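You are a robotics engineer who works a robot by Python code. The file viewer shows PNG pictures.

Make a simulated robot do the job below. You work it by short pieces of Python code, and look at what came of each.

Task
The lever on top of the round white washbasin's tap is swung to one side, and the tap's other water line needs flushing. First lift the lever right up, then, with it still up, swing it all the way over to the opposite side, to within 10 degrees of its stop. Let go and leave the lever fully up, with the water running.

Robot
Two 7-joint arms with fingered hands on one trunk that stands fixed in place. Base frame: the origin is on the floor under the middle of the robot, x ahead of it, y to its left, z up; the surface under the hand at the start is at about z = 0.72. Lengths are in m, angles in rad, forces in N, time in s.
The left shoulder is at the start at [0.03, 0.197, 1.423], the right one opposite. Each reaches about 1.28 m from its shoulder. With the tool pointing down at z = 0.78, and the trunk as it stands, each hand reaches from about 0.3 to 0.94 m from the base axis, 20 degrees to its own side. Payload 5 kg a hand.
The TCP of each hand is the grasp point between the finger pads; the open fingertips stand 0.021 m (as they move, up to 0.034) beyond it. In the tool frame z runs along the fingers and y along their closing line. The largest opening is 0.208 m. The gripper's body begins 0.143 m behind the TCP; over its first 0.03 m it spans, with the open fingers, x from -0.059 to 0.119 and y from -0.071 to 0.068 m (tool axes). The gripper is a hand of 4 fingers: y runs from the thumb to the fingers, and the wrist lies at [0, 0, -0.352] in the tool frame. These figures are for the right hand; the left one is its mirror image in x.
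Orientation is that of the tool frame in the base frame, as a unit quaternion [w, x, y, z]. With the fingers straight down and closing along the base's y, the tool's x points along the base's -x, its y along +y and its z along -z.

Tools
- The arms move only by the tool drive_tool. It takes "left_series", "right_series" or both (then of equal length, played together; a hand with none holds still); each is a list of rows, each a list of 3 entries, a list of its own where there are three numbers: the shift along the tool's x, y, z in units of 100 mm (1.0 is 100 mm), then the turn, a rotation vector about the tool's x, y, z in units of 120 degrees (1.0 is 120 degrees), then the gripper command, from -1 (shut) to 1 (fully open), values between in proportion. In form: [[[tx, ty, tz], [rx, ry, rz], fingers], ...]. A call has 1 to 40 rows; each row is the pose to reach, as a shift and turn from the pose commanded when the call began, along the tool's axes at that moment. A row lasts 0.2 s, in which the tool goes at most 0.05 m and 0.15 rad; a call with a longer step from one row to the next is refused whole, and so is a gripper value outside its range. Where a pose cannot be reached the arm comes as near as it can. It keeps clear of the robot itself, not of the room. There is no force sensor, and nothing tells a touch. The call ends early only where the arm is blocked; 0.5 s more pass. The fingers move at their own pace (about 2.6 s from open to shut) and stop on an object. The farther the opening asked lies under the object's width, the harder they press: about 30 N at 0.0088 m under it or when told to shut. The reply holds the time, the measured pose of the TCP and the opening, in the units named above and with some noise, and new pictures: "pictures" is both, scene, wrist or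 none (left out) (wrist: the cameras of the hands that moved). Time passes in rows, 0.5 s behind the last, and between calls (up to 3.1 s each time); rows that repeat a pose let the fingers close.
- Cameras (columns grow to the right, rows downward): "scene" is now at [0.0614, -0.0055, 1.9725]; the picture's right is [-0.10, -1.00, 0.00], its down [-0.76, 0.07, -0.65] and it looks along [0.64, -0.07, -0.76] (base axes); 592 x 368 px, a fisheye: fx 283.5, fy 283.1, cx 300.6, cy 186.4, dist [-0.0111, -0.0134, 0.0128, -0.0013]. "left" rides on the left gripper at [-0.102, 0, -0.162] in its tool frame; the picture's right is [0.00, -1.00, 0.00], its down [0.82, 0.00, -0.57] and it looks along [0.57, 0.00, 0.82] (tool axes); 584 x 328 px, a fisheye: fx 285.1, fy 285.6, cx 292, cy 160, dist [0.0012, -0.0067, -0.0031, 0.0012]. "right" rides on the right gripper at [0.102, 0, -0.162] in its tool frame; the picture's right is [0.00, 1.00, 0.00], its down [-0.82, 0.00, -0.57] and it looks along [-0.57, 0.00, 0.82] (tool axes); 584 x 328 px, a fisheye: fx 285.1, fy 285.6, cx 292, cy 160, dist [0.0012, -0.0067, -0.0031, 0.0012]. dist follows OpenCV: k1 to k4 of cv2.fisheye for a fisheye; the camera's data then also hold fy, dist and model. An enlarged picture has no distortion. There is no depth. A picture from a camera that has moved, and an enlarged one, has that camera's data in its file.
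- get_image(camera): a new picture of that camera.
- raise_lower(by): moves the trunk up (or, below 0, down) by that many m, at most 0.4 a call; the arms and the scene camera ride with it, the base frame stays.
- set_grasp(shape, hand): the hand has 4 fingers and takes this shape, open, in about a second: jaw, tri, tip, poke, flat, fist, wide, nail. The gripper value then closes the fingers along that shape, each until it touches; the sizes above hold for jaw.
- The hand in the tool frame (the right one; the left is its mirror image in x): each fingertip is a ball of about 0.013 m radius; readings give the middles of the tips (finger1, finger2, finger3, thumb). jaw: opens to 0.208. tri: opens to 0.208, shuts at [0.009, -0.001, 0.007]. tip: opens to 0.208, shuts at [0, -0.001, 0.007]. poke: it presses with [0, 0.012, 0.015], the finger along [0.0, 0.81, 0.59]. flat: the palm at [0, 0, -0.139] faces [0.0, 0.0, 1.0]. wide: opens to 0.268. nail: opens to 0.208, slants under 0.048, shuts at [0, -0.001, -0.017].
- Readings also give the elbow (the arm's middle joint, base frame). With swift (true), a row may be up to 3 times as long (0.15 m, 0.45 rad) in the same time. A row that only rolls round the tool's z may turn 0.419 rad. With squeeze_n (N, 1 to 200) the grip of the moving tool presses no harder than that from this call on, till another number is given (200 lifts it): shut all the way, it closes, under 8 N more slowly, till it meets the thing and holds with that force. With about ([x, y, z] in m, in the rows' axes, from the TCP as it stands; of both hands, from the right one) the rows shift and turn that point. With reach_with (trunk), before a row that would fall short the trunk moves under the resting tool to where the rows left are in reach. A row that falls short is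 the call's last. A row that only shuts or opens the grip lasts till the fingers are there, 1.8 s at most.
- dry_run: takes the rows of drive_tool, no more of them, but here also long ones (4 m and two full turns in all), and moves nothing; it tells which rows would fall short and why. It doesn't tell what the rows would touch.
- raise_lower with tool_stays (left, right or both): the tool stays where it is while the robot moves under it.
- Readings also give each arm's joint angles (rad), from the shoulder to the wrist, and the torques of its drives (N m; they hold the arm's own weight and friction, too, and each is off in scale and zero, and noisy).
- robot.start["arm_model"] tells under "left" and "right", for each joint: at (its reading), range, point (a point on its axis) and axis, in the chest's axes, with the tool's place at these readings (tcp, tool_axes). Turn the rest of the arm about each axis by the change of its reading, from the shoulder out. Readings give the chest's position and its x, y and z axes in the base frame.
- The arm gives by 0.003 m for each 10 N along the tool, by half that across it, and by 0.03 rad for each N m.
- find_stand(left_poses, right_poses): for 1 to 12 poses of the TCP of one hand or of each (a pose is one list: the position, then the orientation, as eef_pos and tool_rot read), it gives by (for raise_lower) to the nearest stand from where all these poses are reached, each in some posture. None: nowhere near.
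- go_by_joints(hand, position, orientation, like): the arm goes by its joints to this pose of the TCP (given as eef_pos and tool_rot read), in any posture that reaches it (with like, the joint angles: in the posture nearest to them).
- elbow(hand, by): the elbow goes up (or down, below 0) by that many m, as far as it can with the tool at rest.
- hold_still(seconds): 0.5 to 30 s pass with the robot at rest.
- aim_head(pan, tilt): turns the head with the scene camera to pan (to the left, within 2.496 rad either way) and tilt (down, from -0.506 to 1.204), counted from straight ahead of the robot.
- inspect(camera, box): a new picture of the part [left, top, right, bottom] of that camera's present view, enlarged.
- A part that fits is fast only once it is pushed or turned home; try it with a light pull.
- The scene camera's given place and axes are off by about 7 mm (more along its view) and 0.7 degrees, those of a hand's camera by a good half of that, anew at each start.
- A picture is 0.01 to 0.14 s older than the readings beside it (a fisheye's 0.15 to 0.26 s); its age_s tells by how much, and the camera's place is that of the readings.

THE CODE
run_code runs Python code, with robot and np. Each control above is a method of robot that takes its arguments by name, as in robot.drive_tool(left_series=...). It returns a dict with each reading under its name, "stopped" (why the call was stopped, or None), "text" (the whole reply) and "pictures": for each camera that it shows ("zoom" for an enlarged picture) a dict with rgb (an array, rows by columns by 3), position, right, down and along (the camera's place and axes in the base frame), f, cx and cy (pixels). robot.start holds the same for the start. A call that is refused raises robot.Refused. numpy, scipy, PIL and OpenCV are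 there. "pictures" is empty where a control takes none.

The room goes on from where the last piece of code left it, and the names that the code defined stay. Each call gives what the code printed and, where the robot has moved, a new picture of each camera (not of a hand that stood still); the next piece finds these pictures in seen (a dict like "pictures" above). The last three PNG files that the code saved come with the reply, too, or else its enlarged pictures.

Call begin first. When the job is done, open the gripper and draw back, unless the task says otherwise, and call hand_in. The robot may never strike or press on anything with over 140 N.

Request:
begin()

```text
The code runs in /workdir/runs/start0.
time_s: 0.0
left_eef_pos: [0.6688, 0.5218, 1.1397]
left_tool_rot: [0.0, 0.0, 1.0, -0.002]
left_opening: 0.2076
left_shape: jaw
left_fingertips: [[-0.0367, 0.1169, 0.0077], [-0.0001, 0.1168, 0.0075], [0.0373, 0.1169, 0.0082], [0.0, -0.1208, 0.0054]]
left_joint angles: [0.168, 0.593, -0.358, 1.566, -0.154, 0.859, 1.21]
left_joint torques: [-14.92, -44.78, 2.59, -14.12, -0.06, -0.23, 0.09]
left_elbow: [0.326, 0.3877, 1.7511]
right_eef_pos: [0.7444, -0.1201, 1.1579]
right_tool_rot: [0.0, 0.001, 1.0, 0.0]
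right_opening: 0.2078
right_shape: jaw
right_fingertips: [[0.0379, 0.1168, 0.0088], [0.0001, 0.1165, 0.0087], [-0.0374, 0.1161, 0.0091], [0.0007, -0.119, 0.0061]]
right_joint angles: [-0.253, 0.752, -0.162, 1.553, -0.302, 0.908, -1.244]
right_joint torques: [-17.38, -50.55, 4.59, -20.62, 0.16, 0.42, -0.04]
right_elbow: [0.3783, -0.2259, 1.7531]
trunk travel left (down, up): [-0.275, 0.215]
chest position: [0.0067, 0.0019, 1.4209]
chest axes: [[1.0, 0.0, -0.0044], [0.0, 1.0, -0.0014], [0.0044, 0.0014, 1.0]]
head pan, tilt: [-0.098, 0.862]
at 0 s; pictures: scene, right, left
```

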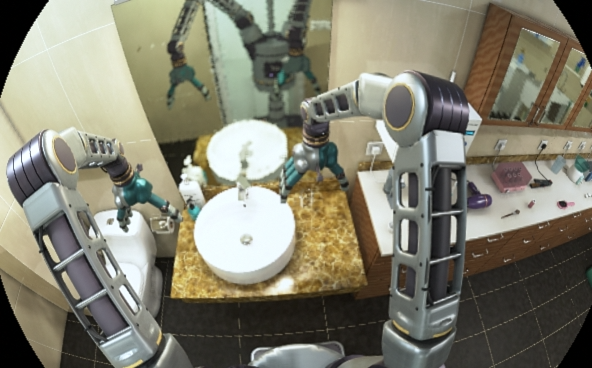

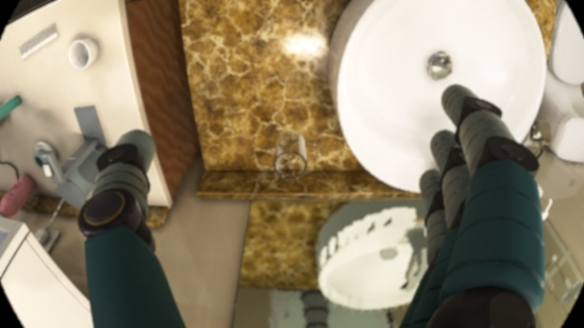

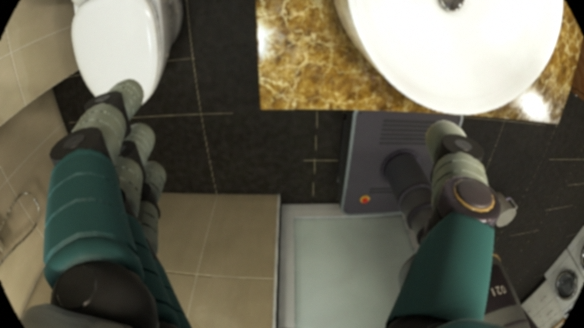

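```python
print(robot.start.keys())
for k,v in robot.start.items():
    if k not in('pictures','text'): print(k,v)
for k,p in robot.start['pictures'].items():
    print(k,{a:b for a,b in p.items() if a!='rgb'})
r=robot.inspect(camera='scene',box=[200,150,290,230])
print(r['text'])
print({a:b for a,b in r['pictures']['zoom'].items() if a!='rgb'})
r2=robot.inspect(camera='scene',box=[160,120,380,310])
```

```text
dict_keys(['stopped', 'text', 'time_s', 'left_eef_pos', 'left_tool_rot', 'left_opening', 'left_shape', 'left_fingertips', 'left_joint angles', 'left_joint torques', 'left_elbow', 'right_eef_pos', 'right_tool_rot', 'right_opening', 'right_shape', 'right_fingertips', 'right_joint angles', 'right_joint torques', 'right_elbow', 'trunk travel left (down, up)', 'chest position', 'chest axes', 'head pan, tilt', 'pictures', 'arm_model'])
stopped None
time_s 0.0
left_eef_pos [0.6688, 0.5218, 1.1397]
left_tool_rot [0.0, 0.0, 1.0, -0.002]
left_opening 0.2076
left_shape jaw
left_fingertips [[-0.0367, 0.1169, 0.0077], [-0.0001, 0.1168, 0.0075], [0.0373, 0.1169, 0.0082], [0.0, -0.1208, 0.0054]]
left_joint angles [0.168, 0.593, -0.358, 1.566, -0.154, 0.859, 1.21]
left_joint torques [-14.92, -44.78, 2.59, -14.12, -0.06, -0.23, 0.09]
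left_elbow [0.326, 0.3877, 1.7511]
right_eef_pos [0.7444, -0.1201, 1.1579]
right_tool_rot [0.0, 0.001, 1.0, 0.0]
right_opening 0.2078
right_shape jaw
right_fingertips [[0.0379, 0.1168, 0.0088], [0.0001, 0.1165, 0.0087], [-0.0374, 0.1161, 0.0091], [0.0007, -0.119, 0.0061]]
right_joint angles [-0.253, 0.752, -0.162, 1.553, -0.302, 0.908, -1.244]
right_joint torques [-17.38, -50.55, 4.59, -20.62, 0.16, 0.42, -0.04]
right_elbow [0.3783, -0.2259, 1.7531]
trunk travel left (down, up) [-0.275, 0.215]
chest position [0.0067, 0.0019, 1.4209]
chest axes [[1.0, 0.0, -0.0044], [0.0, 1.0, -0.0014], [0.0044, 0.0014, 1.0]]
head pan, tilt [-0.098, 0.862]
arm_model {'left': {'at': [0.16685, 0.59341, -0.35727, 1.56573, -0.15289, 0.85905, 1.21004], 'range': [[-2.25147, 2.25147], [-1.46608, 2.05949], [-2.56563, 2.56563], [0.03491, 2.56563], [-2.86234, 2.86234], [-2.00713, 2.00713], [-3.00197, 3.00197]], 'point': [[0.0245, 0.1341, -0.1652], [0.0238, 0.195, 0.0021], [0.1024, 0.2481, 0.1097], [0.3166, 0.3837, 0.3328], [0.4409, 0.4375, 0.2738], [0.6551, 0.518, 0.0794], [0.6557, 0.5181, 0.0094]], 'axis': [[-0.0041, 0.3416, 0.9398], [-0.1646, 0.9268, -0.3376], [-0.5481, -0.3705, -0.7499], [-0.441, 0.8898, -0.1173], [-0.7135, -0.2682, 0.6473], [-0.3529, 0.9357, -0.0012], [-0.0076, -0.0015, 1.0]], 'slides': [False, False, False, False, False, False, False], 'tcp': [0.6578, 0.5186, -0.2728], 'tool_axes': [[-1.0, 0.0, -0.0076], [0.0, 1.0, 0.0015], [0.0076, 0.0015, -1.0]]}, 'right': {'at': [-0.25307, 0.75189, -0.16179, 1.55422, -0.30229, 0.90827, -1.24477], 'range': [[-2.25147, 2.25147], [-1.46608, 2.05949], [-2.56563, 2.56563], [0.03491, 2.56563], [-2.86234, 2.86234], [-2.00713, 2.00713], [-3.00197, 3.00197]], 'point': [[0.0245, -0.1375, -0.1656], [0.0238, -0.1988, 0.0016], [0.1182, -0.2118, 0.1088],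 [0.3705, -0.2312, 0.3324], [0.5046, -0.1995, 0.279], [0.7303, -0.1234, 0.0962], [0.7309, -0.1232, 0.0262]], 'axis': [[0.0041, 0.3442, -0.9389], [-0.2519, 0.909, 0.3321], [0.658, -0.0908, 0.7475], [-0.1343, 0.9626, 0.2351], [0.7518, 0.2536, -0.6088], [-0.3204, 0.9473, -0.0011], [0.008, 0.0016, -1.0]], 'slides': [False, False, False, False, False, False, False], 'tcp': [0.7331, -0.1228, -0.2559], 'tool_axes': [[-1.0, 0.0, -0.008], [0.0, 1.0, 0.0016], [0.008, 0.0016, -1.0]]}}
scene {'position': array([ 0.0614, -0.0055,  1.9725]), 'right': array([-0.0983, -0.9952,  0.0018]), 'down': array([-0.7579,  0.0737, -0.6482]), 'along': array([ 0.6449, -0.0651, -0.7615]), 'f': 283.5, 'cx': 300.6, 'cy': 186.4, 'fy': 283.1, 'dist': array([-0.0111, -0.0134,  0.0128, -0.0013]), 'model': 'fisheye', 'age_s': 0.2}
right {'position': array([ 0.6405, -0.1198,  1.3187]), 'right': array([ 5.2e-03,  1.0e+00, -9.0e-04]), 'down': array([ 0.8214, -0.0038,  0.5703]), 'along': array([ 0.5703, -0.0038, -0.8214]), 'f': 285.1, 'cx': 292.0, 'cy': 160.0, 'fy': 285.6, 'dist': array([ 0.0012, -0.0067, -0.0031,  0.0012]), 'model': 'fisheye', 'age_s': 0.209}
left {'position': array([0.7702, 0.5217, 1.3004]), 'right': array([ 0.0051, -1.    ,  0.0015]), 'down': array([-0.8205, -0.0034,  0.5718]), 'along': array([-0.5717, -0.0041, -0.8205]), 'f': 285.1, 'cx': 292.0, 'cy': 160.0, 'fy': 285.6, 'dist': array([ 0.0012, -0.0067, -0.0031,  0.0012]), 'model': 'fisheye', 'age_s': 0.224}
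6.20 times; it has an f, cx and cy of its own
{'position': array([ 0.0614, -0.0055,  1.9725]), 'right': array([-0.0983, -0.9952,  0.0018]), 'down': array([-0.7579,  0.0737, -0.6482]), 'along': array([ 0.6449, -0.0651, -0.7615]), 'f': 1756.4, 'cx': 657.3, 'cy': 271.7, 'age_s': 0.2}
at 0 s; pictures: 002_zoom.png, 003_zoom.png
```

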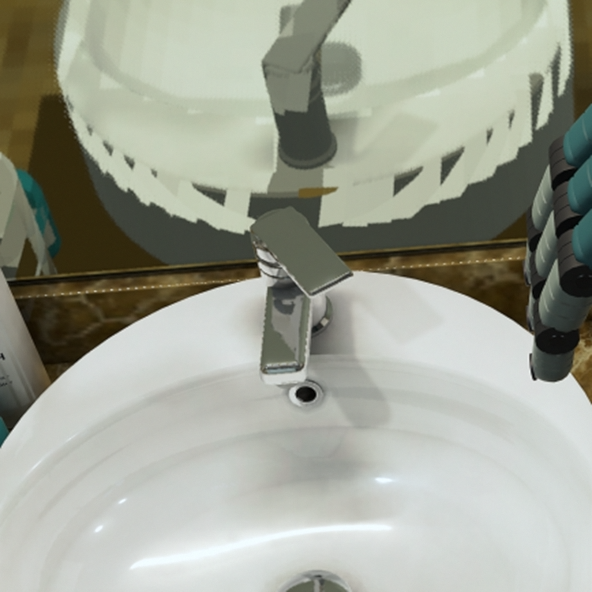

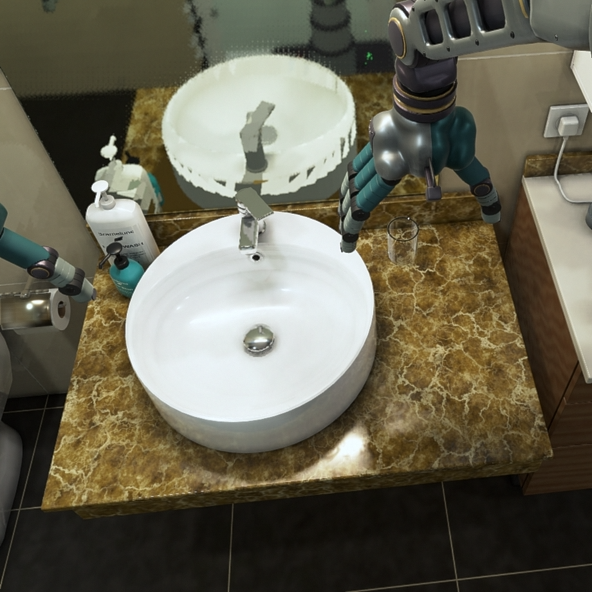

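```python
import cv2
from scipy.spatial.transform import Rotation as Ro
from PIL import Image
def q2R(q): return Ro.from_quat([q[1],q[2],q[3],q[0]]).as_matrix()
def R2q(R):
    q=Ro.from_matrix(R).as_quat(); return [float(q[3]),float(q[0]),float(q[1]),float(q[2])]
def meta(p): return {a:b for a,b in p.items() if a!='rgb'}
def ray(p,u,v):
    x=(u-p['cx'])/p['f']; y=(v-p['cy'])/p.get('fy',p['f'])
    if p.get('model')=='fisheye':
        xy=cv2.fisheye.undistortPoints(np.array([[[x,y]]],float),np.eye(3),np.array(p['dist'],float))[0,0]
        x,y=xy
    d=x*np.array(p['right'])+y*np.array(p['down'])+np.array(p['along'])
    return np.array(p['position'],float),d/np.linalg.norm(d)
def proj(p,X):
    d=np.array(X,float)-p['position']
    x,y,z=d@p['right'],d@p['down'],d@p['along']
    if p.get('model')=='fisheye':
        r=np.hypot(x,y); th=np.arctan2(r,z); k=p['dist']
        td=th*(1+k[0]*th**2+k[1]*th**4+k[2]*th**6+k[3]*th**8)
        return np.array([p['cx']+p['f']*td*x/max(r,1e-9),p['cy']+p['fy']*td*y/max(r,1e-9)])
    return np.array([p['cx']+p['f']*x/z,p['cy']+p['f']*y/z])
def tri(rays):
    A=np.zeros((3,3));b=np.zeros(3)
    for o,d in rays:
        M=np.eye(3)-np.outer(d,d);A+=M;b+=M@o
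    X=np.linalg.solve(A,b)
    return X,[float(np.linalg.norm(np.cross(X-o,d))) for o,d in rays]
def onz(p,u,v,z):
    o,d=ray(p,u,v); return o+d*(z-o[2])/d[2]
zs=r['pictures']['zoom']
zs2=r2['pictures']['zoom']
for z in (0.85,0.9,0.95,1.0,1.05): print(z,onz(zs,275,235,z),onz(zs,330,283,z))
sp=robot.start['pictures']
print('drain',tri([ray(zs2,258,338),ray(sp['right'],440,65),ray(sp['left'],450,0)]))
print('glass',tri([ray(zs2,403,228),ray(sp['right'],291,166)]))
r3=robot.inspect(camera='right',box=[400,130,560,290])
r4=robot.inspect(camera='scene',box=[225,172,265,212])
```

```text
0.85 [1.08457906 0.21946028 0.85      ] [1.02613012 0.17155879 0.85      ]
0.9 [1.03900316 0.20943978 0.9       ] [0.98315773 0.16367199 0.9       ]
0.95 [0.99342725 0.19941928 0.95      ] [0.94018534 0.15578518 0.95      ]
1.0 [0.94785135 0.18939877 1.        ] [0.89721295 0.14789838 1.        ]
1.05 [0.90227544 0.17937827 1.05      ] [0.85424056 0.14001157 1.05      ]
drain (array([0.77988312, 0.20055768, 0.74908782]), [0.005947132564431518, 0.005047343014412477, 0.001964854473687065])
glass (array([ 0.98728732, -0.12846792,  0.82907526]), [0.008163796925651818, 0.008163796925651973])
at 0 s; pictures: 004_zoom.png, 005_zoom.png
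```

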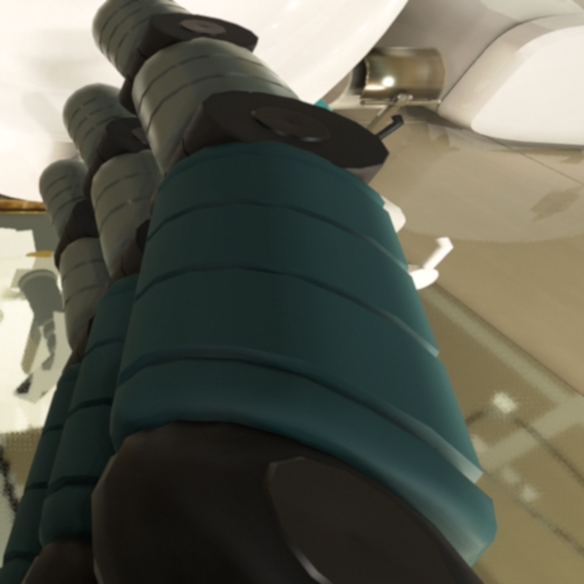

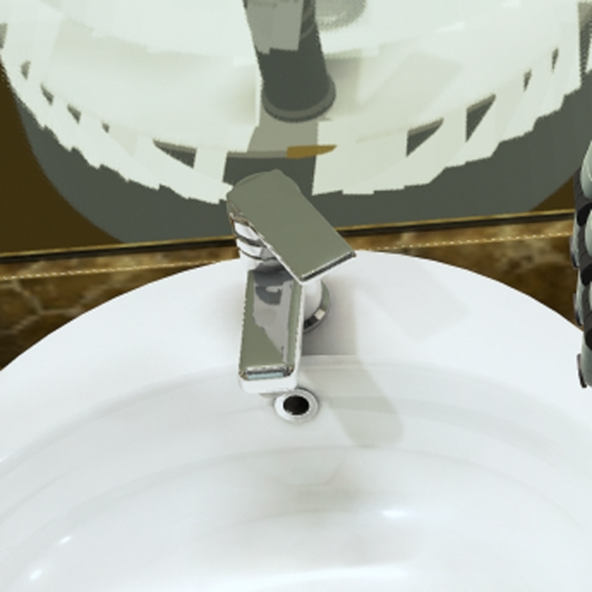

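```python
last=robot.start
def pose(h,rd=None):
    rd=rd or last
    return np.array(rd[h+'_eef_pos']),q2R(rd[h+'_tool_rot'])
cmd={'right':pose('right'),'left':pose('left')}
grip={'right':1.0,'left':1.0}
def mkrows(h,wps,g=None,step=0.03,astep=0.12):
    # wps: list of (pos,R[,g]); returns rows, from commanded pose
    p0,R0=cmd[h]; rows=[]; pp,RR=p0,R0; gg=grip[h] if g is None else g
    for w in wps:
        p1,R1=np.array(w[0],float),w[1]
        if len(w)>2: gg=w[2]
        rv=Ro.from_matrix(RR.T@R1).as_rotvec()
        n=max(1,int(np.ceil(np.linalg.norm(p1-pp)/step-1e-6)),int(np.ceil(np.linalg.norm(rv)/astep-1e-6)))
        for i in range(1,n+1):
            p=pp+(p1-pp)*i/n; R=RR@Ro.from_rotvec(rv*i/n).as_matrix()
            rows.append([list(map(float,R0.T@(p-p0)/0.1)),list(map(float,Ro.from_matrix(R0.T@R).as_rotvec()/(2*np.pi/3))),float(gg)])
        pp,RR=p1,R1
    return rows,(pp,RR),gg
def show(h,rd=None):
    rd=rd or last
    p,R=pose(h,rd)
    print('t',rd['time_s'],'stopped',rd['stopped'],'pos',p.round(4),'err mm',((p-cmd[h][0])*1000).round(1),'rot err',Ro.from_matrix(R@cmd[h][1].T).as_rotvec().round(3),'open',rd[h+'_opening'])
    print('  q',rd[h+'_joint angles'],'tau',rd[h+'_joint torques'],'elbow',rd[h+'_elbow'])
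    print('  tips',rd[h+'_fingertips'])
def move(h,wps,g=None,step=0.03,astep=0.12,pictures='none',**kw):
    global last
    rows,end,gg=mkrows(h,wps,g,step,astep)
    assert len(rows)<=40,len(rows)
    if pictures!='none': kw['pictures']=pictures
    rd=robot.drive_tool(**{h+'_series':rows},**kw)
    last=rd; cmd[h]=end; grip[h]=gg
    show(h)
    if rd['stopped']: print(rd['text'])
    return rd
def dry(h,wps,step=0.03,astep=0.12):
    rows,end,gg=mkrows(h,wps,None,step,astep)
    rd=robot.dry_run(**{h+'_series':rows}); print(rd['text']); return rd
Rdown=np.array([[-1,0,0],[0,1,0],[0,0,-1.]])
def Rx(a): return Ro.from_euler('x',a,degrees=True).as_matrix()
def Ry(a): return Ro.from_euler('y',a,degrees=True).as_matrix()
def Rz(a): return Ro.from_euler('z',a,degrees=True).as_matrix()
dry('right',[([0.76,0.16,1.12],Ry(-15)@Rdown)])
rd=move('right',[([0.76,0.16,1.12],Ry(-15)@Rdown)],pictures='both')
```

```text
every row is in reach
right fingertips at the last pose, as now bent (base frame): [[0.723, 0.275, 1.103], [0.759, 0.275, 1.112], [0.795, 0.275, 1.122], [0.759, 0.04, 1.115]]
t 3.4 stopped None pos [0.7582 0.1594 1.122 ] err mm [-1.8 -0.6  2. ] rot err [ 0.002 -0.003  0.002] open 0.2078
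  q [-0.668, 0.965, -0.25, 1.534, -0.391, 0.627, -0.775] tau [-15.94, -53.74, 0.97, -22.24, -0.31, -0.6, 0.01] elbow [0.3634, -0.0463, 1.7308]
  tips [[0.0379, 0.1168, 0.0088], [0.0001, 0.1165, 0.0087], [-0.0374, 0.1161, 0.0091], [0.0007, -0.119, 0.0061]]
at 3 s; pictures: scene, right
```

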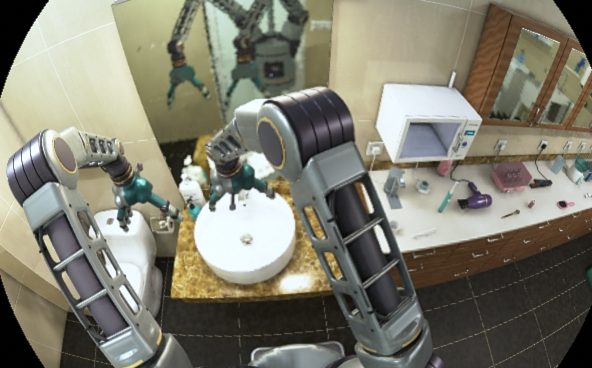

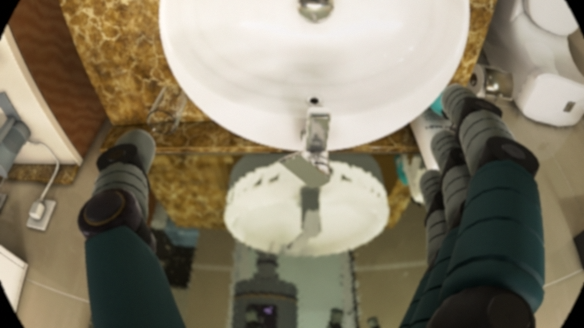

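```python
a1=robot.inspect(camera='right',box=[260,95,360,195])['pictures']['zoom']; print(meta(a1))
```

```text
{'position': array([0.6154, 0.1584, 1.2513]), 'right': array([0.0025, 1.    , 0.0049]), 'down': array([ 0.6422, -0.0053,  0.7665]), 'along': array([ 0.7665,  0.0013, -0.6422]), 'f': 1613.2, 'cx': 184.6, 'cy': 380.9, 'age_s': 0.195}
at 3 s; pictures: 009_zoom.png
```

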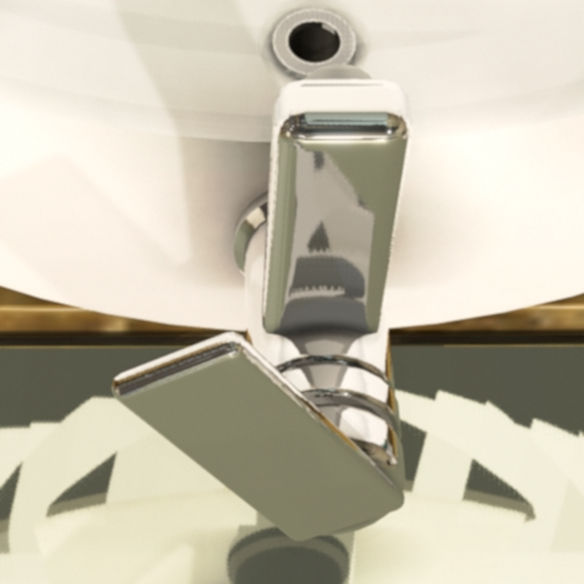

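```python
R2=Rz(55)@Ry(-25)@Rdown
dry('right',[([0.88,0.07,1.09],R2)])
rd=move('right',[([0.88,0.07,1.09],R2)],pictures='both')
p=rd['pictures']['right']
c=proj(p,[0.95,0.18,0.96]);print(c)
a2=robot.inspect(camera='right',box=[int(c[0]-60),int(c[1]-60),int(c[0]+60),int(c[1]+60)])['pictures']['zoom']; print(meta(a2))
```

```text
every row is in reach
right fingertips at the last pose, as now bent (base frame): [[0.765, 0.111, 1.067], [0.784, 0.139, 1.083], [0.803, 0.166, 1.098], [0.976, 0.003, 1.086]]
t 6.3 stopped None pos [0.8785 0.0692 1.0909] err mm [-1.5 -0.8  0.9] rot err [-0.003  0.005  0.003] open 0.2078
  q [0.033, 1.026, 0.344, 1.353, -0.553, 0.611, -2.033] tau [-20.84, -59.37, 13.97, -17.77, 0.69, -1.4, 0.05] elbow [0.4616, -0.2681, 1.6225]
  tips [[0.0379, 0.1168, 0.0088], [0.0001, 0.1165, 0.0087], [-0.0374, 0.1161, 0.0091], [0.0007, -0.119, 0.0061]]
[295.28195716 118.89050976]
{'position': array([ 0.7866, -0.0618,  1.1937]), 'right': array([-0.8182,  0.5749,  0.0044]), 'down': array([0.2944, 0.4125, 0.8621]), 'along': array([ 0.4937,  0.7067, -0.5067]), 'f': 1307.1, 'cx': 276.5, 'cy': 498.1, 'age_s': 0.212}
at 6 s; pictures: scene, right, 012_zoom.png
```

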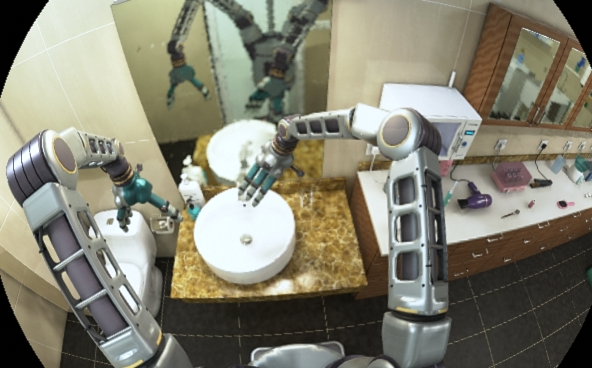

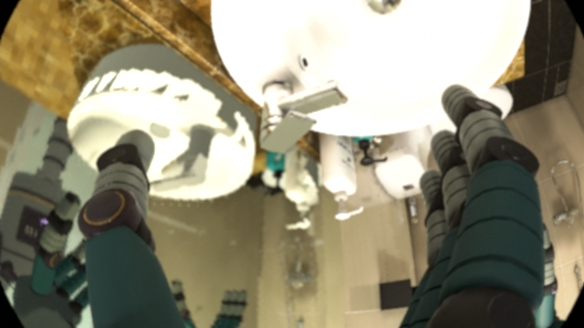

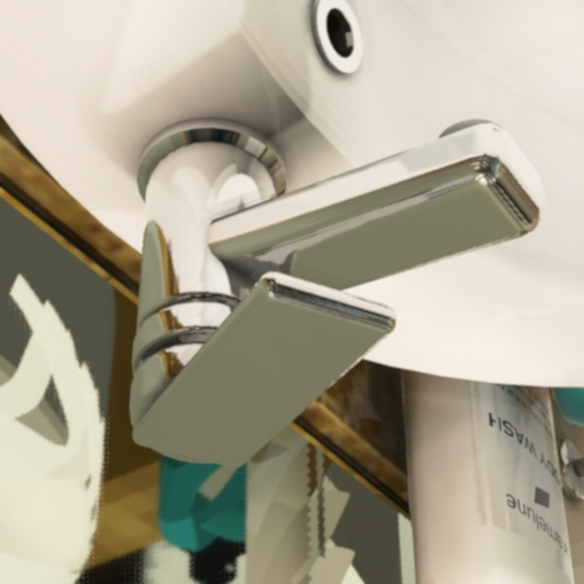

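```python
np.set_printoptions(precision=4,suppress=True)
def T(name,*obs):
    X,e=tri([ray(*o) for o in obs]); print(name,X,np.round(np.array(e)*1000,1)); return X
A=T('tip corner -y',(a1,115,390),(a2,265,286))
B=T('tip corner near',(a1,241,348),(a2,393,322))
T('tip corner -y',(a1,115,390),(a2,265,286),(zs,351,271))
T('tip corner near',(a1,241,348),(a2,393,322),(zs,308,293))
C=T('rear corner -y',(a1,298,540),(a2,134,438))
D=T('rear corner +y',(a1,404,500),(a2,232,468))
S1=T('spout corner -y',(a1,285,128),(a2,487,168))
S2=T('spout corner +y',(a1,403,128),(a2,533,222))
O=T('overflow',(a1,314,42),(a2,337,33))
T('overflow',(a1,314,42),(a2,337,33),(zs,306,393))
print(np.linalg.norm(A-B),np.linalg.norm(A-C),np.linalg.norm(B-D),np.linalg.norm(C-D), np.degrees(np.arctan2((A-C)[1],(A-C)[0])),np.degrees(np.arctan2((B-D)[1],(B-D)[0])),np.degrees(np.arctan2((B-A)[1],(B-A)[0])))
def up(p,name,s=2,box=None):
    im=Image.fromarray(p['rgb'])
    if box: im=im.crop(box)
    im.resize((im.width*s,im.height*s),Image.LANCZOS).save(name)
up(a1,'a1.png');up(a2,'a2.png')
```

```text
tip corner -y [0.9317 0.1409 0.9881] [0.9 0.9]
tip corner near [0.9145 0.1723 0.988 ] [1.8 1.8]
tip corner -y [0.9272 0.1384 0.9877] [4.9 3.1 7.7]
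tip corner near [0.9099 0.1696 0.9874] [6.  2.5 8.2]
rear corner -y [1.019  0.1926 0.9734] [2.2 2.2]
rear corner +y [1.0035 0.2236 0.9721] [0.3 0.3]
spout corner -y [0.8889 0.1847 0.9376] [0.5 0.5]
spout corner +y [0.8897 0.2147 0.9355] [1.5 1.5]
overflow [0.9446 0.201  0.8309] [1.4 1.4]
overflow [0.9406 0.1979 0.8289] [ 6.7  3.8 10.4]
0.03583814261511648 0.1025613566943218 0.10401441619080835 0.0347248741074171 -149.3962407614542 -150.0673736543767 118.71341851772296
at 6 s; pictures: a1.png, a2.png
```

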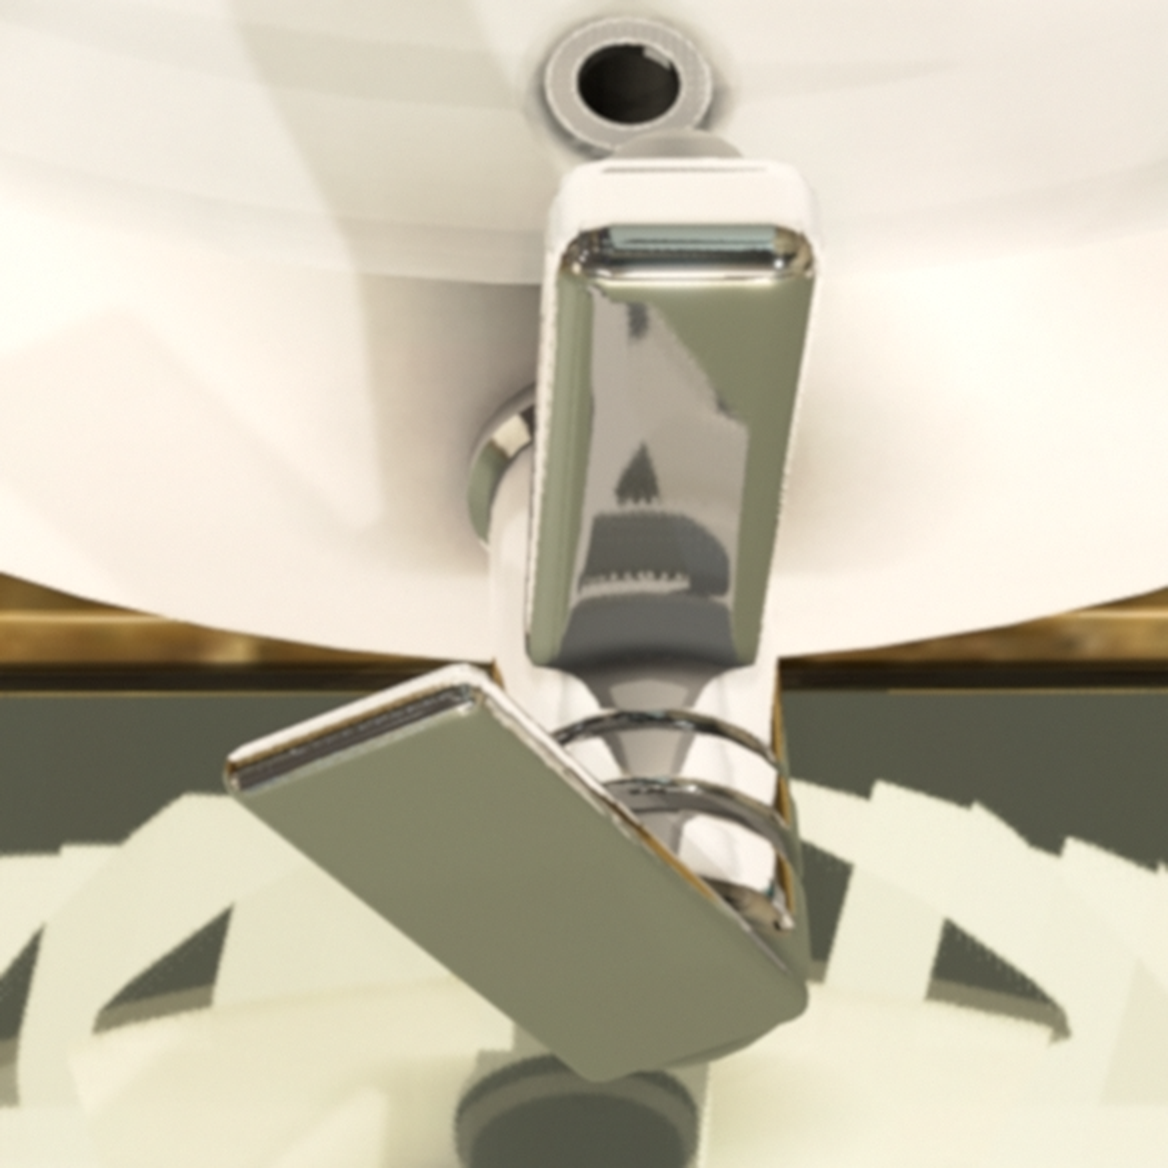

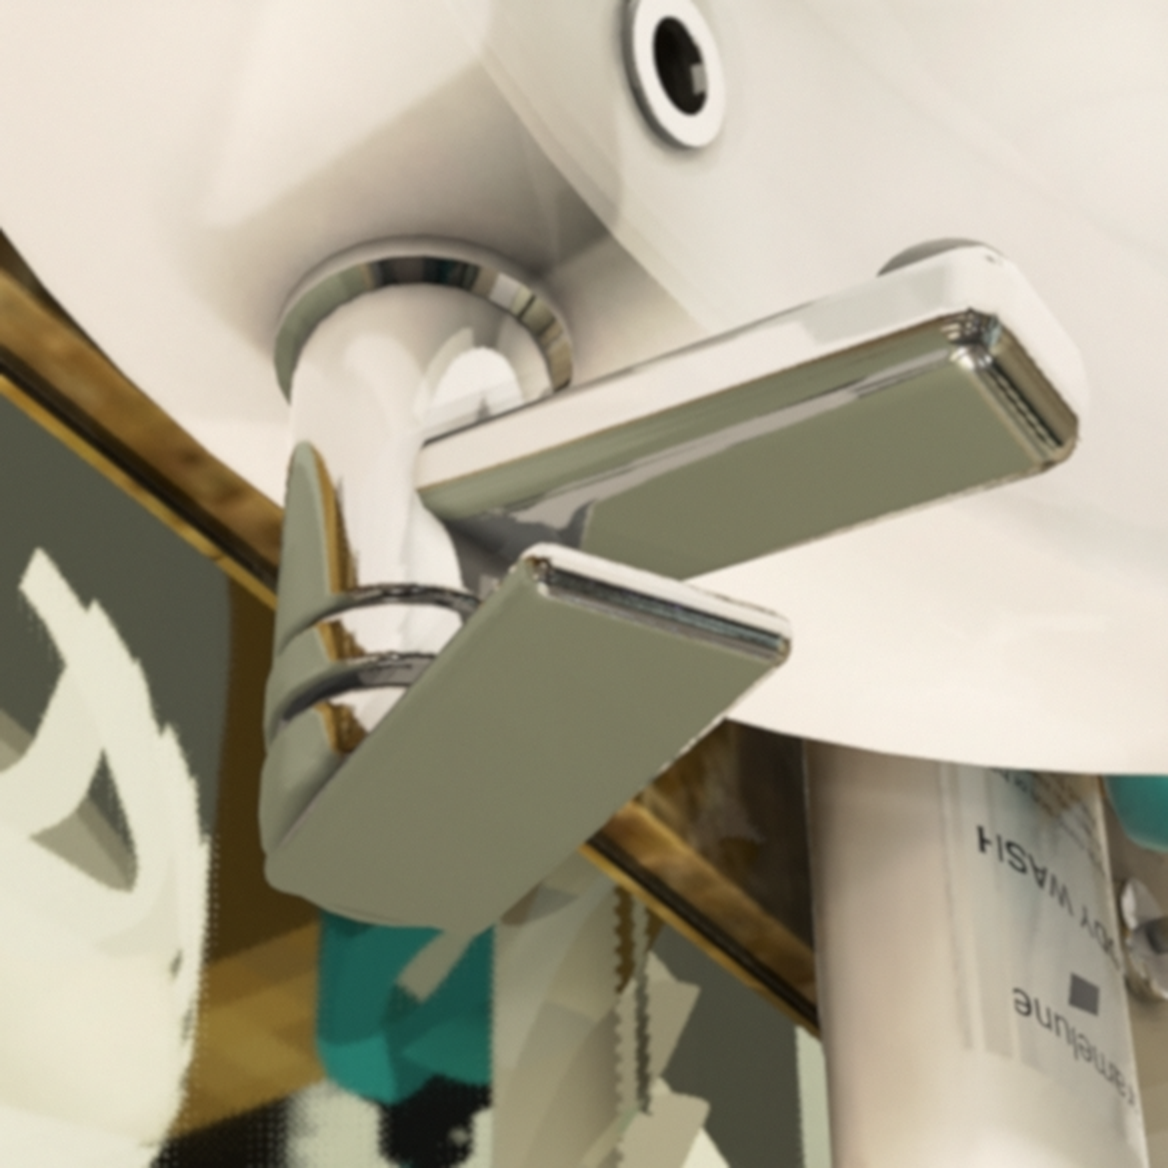

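```python
# mirror foot line: intersect the planes from two views
def plane(p,a,b):
    o,d1=ray(p,*a);_,d2=ray(p,*b);n=np.cross(d1,d2);n/=np.linalg.norm(n);return n,n@o
n1,d1=plane(a1,(0,346),(583,346)); n2,d2=plane(a2,(0,205),(408,530))
for y in (0.1,0.3):
    print('mirror foot',np.linalg.solve(np.array([n1,n2,[0,1,0]]),[d1,d2,y]))
AX=np.array([0.9965,0.200,0.0])
# left tool: z forward, y up
Rh=np.array([[0,0,1],[1,0,0],[0,1,0.]])
def Rl(yaw,pitch): return Rz(yaw)@Ry(pitch)@Rh
def Pl(yaw,r,z): return AX+Rz(yaw)@np.array([-r,0,0])+[0,0,z]
poses=[list(Pl(30,0.16,1.0))+R2q(Rl(30,10)),list(Pl(30,0.075,0.982))+R2q(Rl(30,10)),list(Pl(30,0.06,1.02))+R2q(Rl(30,30)),list(Pl(0,0.06,1.02))+R2q(Rl(0,30)),list(Pl(-60,0.06,1.02))+R2q(Rl(-60,30))]
print(robot.find_stand(left_poses=[[float(x) for x in p] for p in poses])['text'])
Robs=Rz(70)@Ry(-25)@Rdown
dry('right',[([0.86,-0.15,1.17],Robs)])
rd=move('right',[([0.86,-0.15,1.17],Robs)],pictures='both')
dry('left',[([0.75,0.3,1.1],Rl(0,30)),(Pl(30,0.16,1.0),Rl(30,10)),(Pl(30,0.075,0.982),Rl(30,10))],step=0.045,astep=0.145)
```

```text
mirror foot [1.1022 0.1    0.8248]
mirror foot [1.1023 0.3    0.8261]
by: -0.1
every row is in reach
right fingertips at the last pose, as now bent (base frame): [[0.738, -0.139, 1.147], [0.75, -0.108, 1.163], [0.761, -0.076, 1.178], [0.97, -0.189, 1.166]]
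t 8.6 stopped None pos [ 0.8584 -0.1515  1.1706] err mm [-1.6 -1.5  0.6] rot err [ 0.002 -0.001  0.005] open 0.2078
  q [0.422, 0.89, 0.592, 1.319, -0.476, 0.923, -2.609] tau [-18.77, -57.36, 16.34, -16.06, 1.61, -0.37, 0.11] elbow [0.3997, -0.4251, 1.6293]
  tips [[0.0379, 0.1168, 0.0088], [0.0001, 0.1165, 0.0087], [-0.0374, 0.1161, 0.0091], [0.0007, -0.119, 0.0061]]
every row is in reach
left fingertips at the last pose, as now bent (base frame): [[0.972, 0.143, 1.096], [0.954, 0.175, 1.096], [0.935, 0.207, 1.096], [0.916, 0.155, 0.863]]
at 9 s; pictures: scene, right
```

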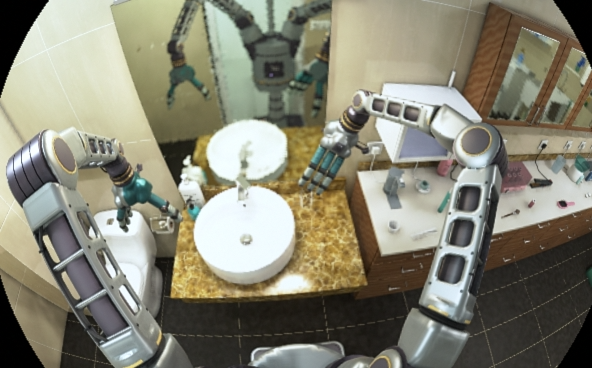

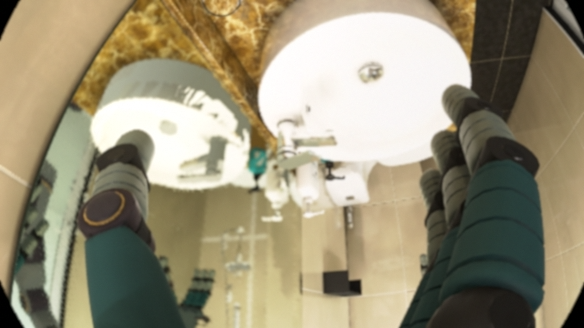

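```python
s=seen['scene']
def onx(p,u,v,x):
    o,d=ray(p,u,v); return o+d*(x-o[0])/d[0]
print('microwave rear top left',onx(s,383,84,1.1),'rear bottom left',onx(s,377,123,1.1))
zb=onx(s,377,123,1.1)[2]; print('front bottom left',onz(s,392,163,zb))
for p_ in poses: print(robot.find_stand(left_poses=[[float(x) for x in p_]])['text'])
for yw in (-40,-45,-50): print(yw,robot.find_stand(left_poses=[[float(x) for x in list(Pl(yw,0.06,1.02))+R2q(Rl(yw,30))]])['text'])
def zoom(cam,X,hw=50,rd=None):
    p=robot.get_image(camera=cam)['pictures'][cam]
    c=proj(p,X); H,W=p['rgb'].shape[:2]
    u=int(np.clip(c[0],hw,W-hw)); v=int(np.clip(c[1],hw,H-hw))
    return robot.inspect(camera=cam,box=[u-hw,v-hw,u+hw,v+hw])['pictures']['zoom']
a3=zoom('right',[0.95,0.18,0.96],45)
for n,X in dict(A=A,B=B,C=C,D=D,S1=S1,S2=S2,O=O).items(): print(n,proj(a3,X))
```

```text
microwave rear top left [ 1.1    -0.4703  1.393 ] rear bottom left [ 1.1    -0.4799  1.175 ]
front bottom left [ 0.8263 -0.4637  1.175 ]
by: 0.0
by: 0.0
by: 0.0
by: 0.0
by: -0.2
-40 by: -0.1
-45 by: -0.2
-50 by: -0.2
A [311.265  302.7483]
B [394.1144 342.4706]
C [110.1486 386.3316]
D [184.7791 416.1533]
S1 [472.2919 213.8825]
S2 [489.1151 256.2102]
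O [314.6877  29.2225]
at 9 s; pictures: scene, 028_zoom.png
```

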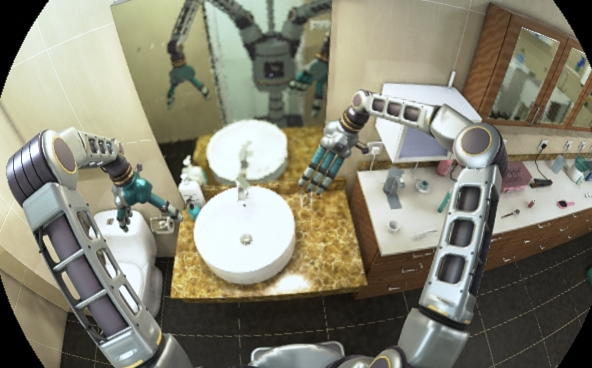

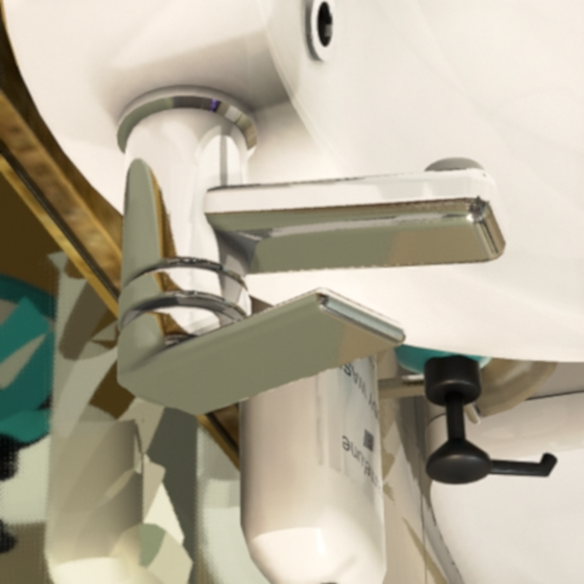

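```python
last=robot.raise_lower(by=-0.17,tool_stays='both'); print(last['text'])
last=robot.set_grasp(shape='tip',hand='left'); print(last['text'])
cmd['left']=pose('left'); cmd['right']=pose('right')
dry('left',[([0.76,0.25,1.08],Rl(10,25))])
```

```text
time_s: 11.8
left_eef_pos: [0.6685, 0.5208, 1.1411]
left_tool_rot: [0.0, 0.0, 1.0, -0.002]
left_opening: 0.2076
left_shape: jaw
left_fingertips: [[-0.0367, 0.1169, 0.0077], [-0.0001, 0.1168, 0.0075], [0.0373, 0.1169, 0.0082], [0.0, -0.1208, 0.0054]]
left_joint angles: [0.08, 0.436, -0.365, 1.431, -0.183, 1.162, 1.229]
left_joint torques: [-14.89, -39.74, 3.29, -16.58, -0.39, -0.37, -0.02]
left_elbow: [0.2675, 0.3733, 1.6333]
right_eef_pos: [0.8584, -0.1516, 1.1706]
right_tool_rot: [0.177, -0.562, 0.798, 0.123]
right_opening: 0.2078
right_shape: jaw
right_fingertips: [[0.0379, 0.1168, 0.0088], [0.0001, 0.1165, 0.0087], [-0.0374, 0.1161, 0.0091], [0.0007, -0.119, 0.0061]]
right_joint angles: [0.344, 0.756, 0.623, 1.175, -0.396, 1.175, -2.59]
right_joint torques: [-19.49, -55.76, 15.04, -18.98, 1.94, -0.52, 0.05]
right_elbow: [0.3714, -0.3991, 1.5249]
trunk travel left (down, up): [-0.105, 0.385]
chest position: [0.0054, 0.0004, 1.2511]
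chest axes: [[1.0, 0.0, -0.0044], [0.0, 1.0, -0.0006], [0.0044, 0.0006, 1.0]]
head pan, tilt: [-0.098, 0.862]
time_s: 12.7
left_eef_pos: [0.6684, 0.5207, 1.1408]
left_tool_rot: [0.0, 0.0, 1.0, -0.002]
left_opening: 0.2077
left_shape: tip
left_fingertips: [[-0.0369, 0.1623, -0.0186], [-0.0001, 0.1168, 0.0075], [0.0369, 0.1618, -0.0174], [0.0, -0.1208, 0.0054]]
left_joint angles: [0.08, 0.436, -0.365, 1.433, -0.183, 1.162, 1.23]
left_joint torques: [-13.89, -39.32, 3.99, -18.41, -0.49, -0.15, -0.04]
left_elbow: [0.2675, 0.3733, 1.6333]
right_eef_pos: [0.8586, -0.1516, 1.1704]
right_tool_rot: [0.177, -0.562, 0.798, 0.123]
right_opening: 0.2078
right_shape: jaw
right_fingertips: [[0.0379, 0.1168, 0.0088], [0.0001, 0.1165, 0.0087], [-0.0374, 0.1161, 0.0091], [0.0007, -0.119, 0.0061]]
right_joint angles: [0.342, 0.756, 0.623, 1.175, -0.396, 1.176, -2.59]
right_joint torques: [-18.55, -56.32, 15.01, -18.97, 1.99, -0.52, 0.08]
right_elbow: [0.3715, -0.3978, 1.5269]
trunk travel left (down, up): [-0.105, 0.385]
chest position: [0.0054, 0.0004, 1.2511]
chest axes: [[1.0, 0.0, -0.0044], [0.0, 1.0, -0.0006], [0.0044, 0.0006, 1.0]]
head pan, tilt: [-0.098, 0.862]
every row is in reach
left fingertips at the last pose, as now bent (base frame): [[0.816, 0.222, 1.234], [0.814, 0.259, 1.182], [0.803, 0.295, 1.234], [0.714, 0.242, 0.968]]
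at 13 s; pictures: scene
```

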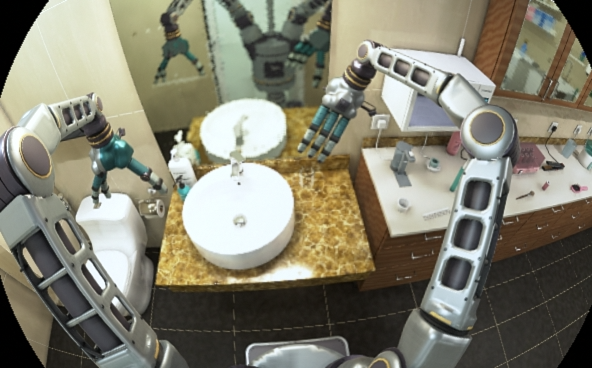

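```python
def gv(w): return -1+2*w/0.208
rd=move('left',[([0.76,0.25,1.08],Rl(10,25))],g=gv(0.045),pictures='both')
dry('left',[(Pl(30,0.16,1.0),Rl(30,12)),(Pl(30,0.075,0.982),Rl(30,10)),(Pl(30,0.06,1.02),Rl(30,30)),(Pl(0,0.06,1.02),Rl(0,30)),(Pl(-45,0.06,1.02),Rl(-40,30))],step=0.045,astep=0.145)
```

```text
t 17.1 stopped None pos [0.758  0.249  1.0815] err mm [-2.  -1.   1.5] rot err [0.005 0.002 0.002] open 0.0456
  q [-0.15, 0.501, -0.175, 2.419, -2.826, 0.983, 2.78] tau [-12.99, -32.16, 5.26, -9.58, -1.36, 3.92, -0.02] elbow [0.2947, 0.3042, 1.6386]
  tips [[-0.0367, 0.1645, -0.02], [0.0004, 0.0358, 0.0078], [0.0371, 0.1646, -0.0204], [-0.0002, -0.0383, 0.0056]]
every row is in reach
left fingertips at the last pose, as now bent (base frame): [[0.978, 0.172, 1.171], [0.971, 0.227, 1.046], [1.026, 0.229, 1.171], [0.942, 0.251, 0.984]]
at 17 s; pictures: scene, left
```

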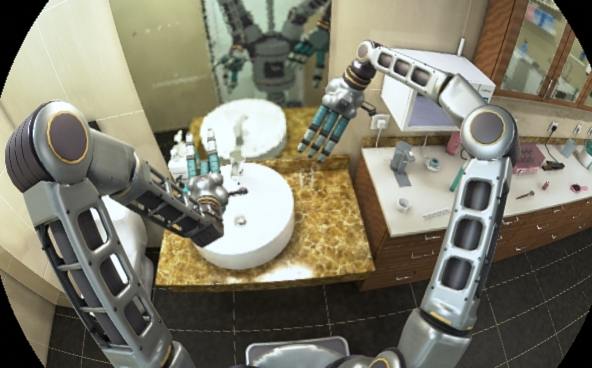

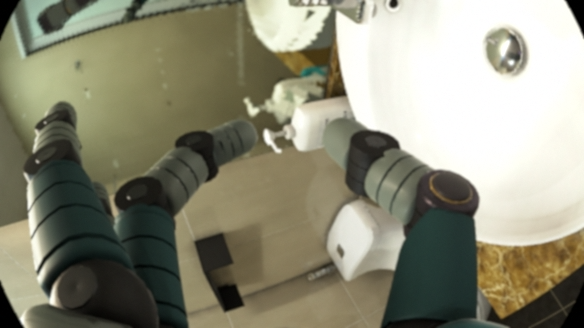

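```python
rd=move('left',[([0.76,0.28,1.24],Rl(5,20))])
q=list(last['left_joint angles']); q[4]+=np.pi; q[5]*=-1; q[6]-=np.pi
try:
    last=robot.go_by_joints(hand='left',position=[0.76,0.28,1.24],orientation=R2q(Rl(5,20)),like=[float(x) for x in q]); print(last['text'])
except robot.Refused as e: print('refused',e)
```

```text
t 18.7 stopped None pos [0.7579 0.2809 1.2412] err mm [-2.1  0.9  1.2] rot err [0.002 0.004 0.003] open 0.0456
  q [0.19, 0.145, 0.171, 2.403, -2.854, 0.7, 2.581] tau [-9.16, -27.57, 10.1, -15.98, -1.73, 3.62, -0.16] elbow [0.1394, 0.3702, 1.6858]
  tips [[-0.0367, 0.1645, -0.02], [0.0004, 0.0358, 0.0078], [0.0371, 0.1646, -0.0204], [-0.0002, -0.0383, 0.0056]]
time_s: 25.6
left_eef_pos: [0.7592, 0.2808, 1.2408]
left_tool_rot: [0.386, 0.552, 0.606, 0.423]
left_opening: 0.0456
left_shape: tip
left_fingertips: [[-0.0367, 0.1645, -0.02], [0.0004, 0.0358, 0.0078], [0.0371, 0.1646, -0.0204], [-0.0002, -0.0383, 0.0056]]
left_joint angles: [0.131, 0.152, 0.105, 2.403, 0.271, -0.705, -0.536]
left_joint torques: [-10.83, -28.16, 6.47, -15.91, -1.73, -4.09, -0.08]
left_elbow: [0.1423, 0.3681, 1.6857]
right_eef_pos: [0.8586, -0.1524, 1.1699]
right_tool_rot: [0.177, -0.562, 0.798, 0.123]
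right_opening: 0.2078
right_shape: jaw
right_fingertips: [[0.0379, 0.1168, 0.0088], [0.0001, 0.1165, 0.0087], [-0.0374, 0.1161, 0.0091], [0.0007, -0.119, 0.0061]]
right_joint angles: [0.342, 0.757, 0.623, 1.175, -0.398, 1.176, -2.59]
right_joint torques: [-18.21, -56.32, 14.98, -19.18, 1.96, -0.57, 0.12]
right_elbow: [0.3713, -0.3977, 1.5236]
trunk travel left (down, up): [-0.105, 0.385]
chest position: [0.0038, -0.0003, 1.2511]
chest axes: [[1.0, 0.0, -0.0038], [0.0, 1.0, 0.0], [0.0038, 0.0, 1.0]]
head pan, tilt: [-0.098, 0.862]
at 26 s; pictures: scene, left
```

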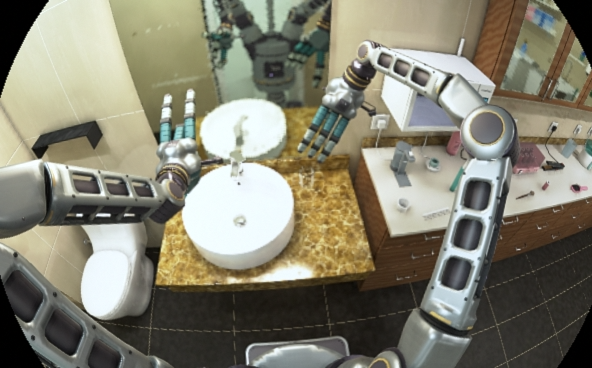

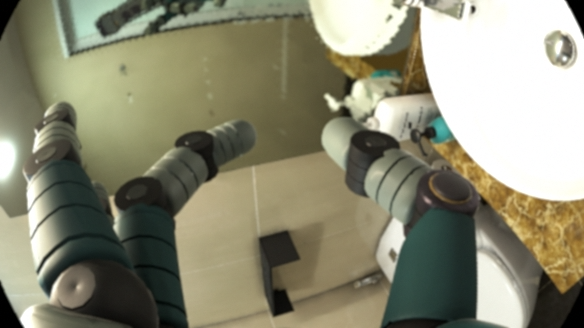

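```python
dry('left',[(Pl(30,0.19,1.06),Rl(30,15)),(Pl(30,0.15,0.995),Rl(30,10)),(Pl(30,0.075,0.982),Rl(30,10)),(Pl(30,0.06,1.02),Rl(30,30)),(Pl(0,0.06,1.02),Rl(0,30)),(Pl(-45,0.06,1.02),Rl(-40,30))],step=0.045,astep=0.145)
rd=move('left',[(Pl(30,0.19,1.06),Rl(30,15)),(Pl(30,0.15,0.995),Rl(30,10))],step=0.025,pictures='both')
b1=zoom('left',[0.92,0.16,0.98],70)
for n,X in dict(A=A,B=B,C=C,D=D,S1=S1,S2=S2,O=O).items(): print(n,proj(b1,X))
a4=zoom('right',[0.92,0.16,0.98],60)
```

```text
every row is in reach
left fingertips at the last pose, as now bent (base frame): [[0.98, 0.173, 1.172], [0.973, 0.227, 1.046], [1.027, 0.229, 1.172], [0.943, 0.251, 0.984]]
t 29.0 stopped None pos [0.8692 0.1232 0.9948] err mm [ 2.6 -1.8 -0.2] rot err [ 0.003 -0.004  0.004] open 0.0456
  q [-0.187, 1.141, 0.133, 1.864, 0.782, -1.573, -0.483] tau [-15.95, -48.36, 8.33, -5.13, -2.35, -4.21, -0.06] elbow [0.4729, 0.1665, 1.4352]
  tips [[-0.0367, 0.1645, -0.02], [0.0004, 0.0358, 0.0078], [0.0371, 0.1646, -0.0204], [-0.0002, -0.0383, 0.0056]]
A [254.5511 219.0341]
B [255.5239 366.7843]
C [250.4815  95.7265]
D [254.3867 209.026 ]
S1 [473.6657 468.7947]
S2 [452.1391 516.8029]
O [772.0502 290.1487]
at 29 s; pictures: scene, left, 043_zoom.png, 045_zoom.png
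```

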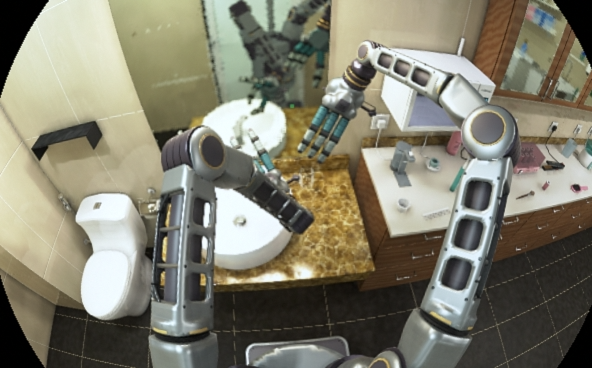

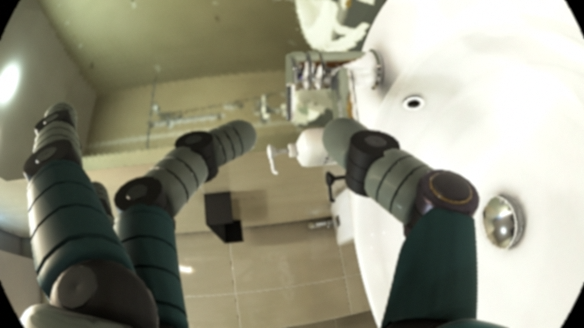

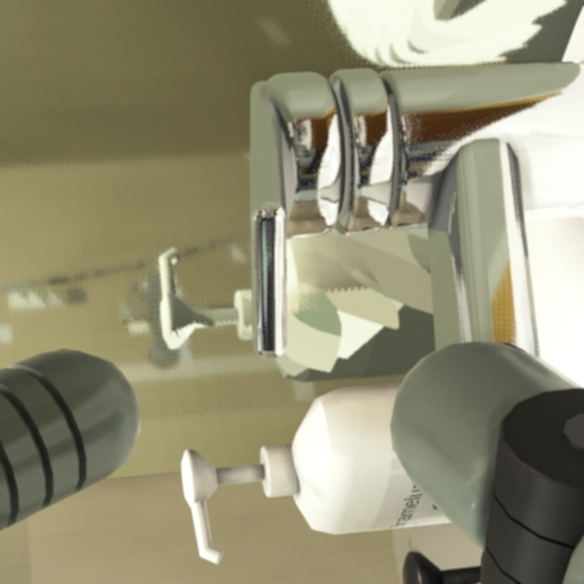

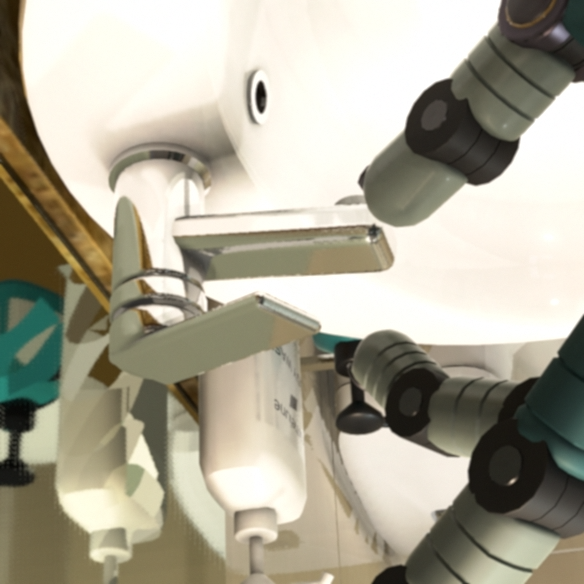

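```python
rd=move('left',[(Pl(30,0.125,0.9915),Rl(30,9)),(Pl(30,0.075,0.9835),Rl(30,9))],g=gv(0.034),step=0.01,pictures='both')
b2=zoom('left',[0.93,0.16,0.98],70)
a5=zoom('right',[0.93,0.16,0.98],60)
p,R=pose('left')
for t in (last['left_fingertips'][1],last['left_fingertips'][3]):
    X=p+R@np.array(t); print(X,proj(b2,X),proj(a5,X))
```

```text
t 31.3 stopped None pos [0.9311 0.163  0.9827] err mm [-0.4  0.5 -0.8] rot err [0.003 0.004 0.003] open 0.0335
  q [-0.141, 1.169, 0.08, 1.721, 0.719, -1.456, -0.524] tau [-19.1, -51.33, 7.91, -10.44, -2.54, -4.04, -0.12] elbow [0.4787, 0.1839, 1.4163]
  tips [[-0.0367, 0.1645, -0.02], [-0.0006, 0.0284, 0.0082], [0.0371, 0.1646, -0.0204], [-0.0002, -0.0307, 0.0047]]
[0.9424 0.1687 1.0094] [111.5879 274.5171] [269.3932 373.2441]
[0.9309 0.1628 0.9516] [450.4606 288.4059] [286.6704 245.7403]
at 31 s; pictures: scene, left, 049_zoom.png, 051_zoom.png
```

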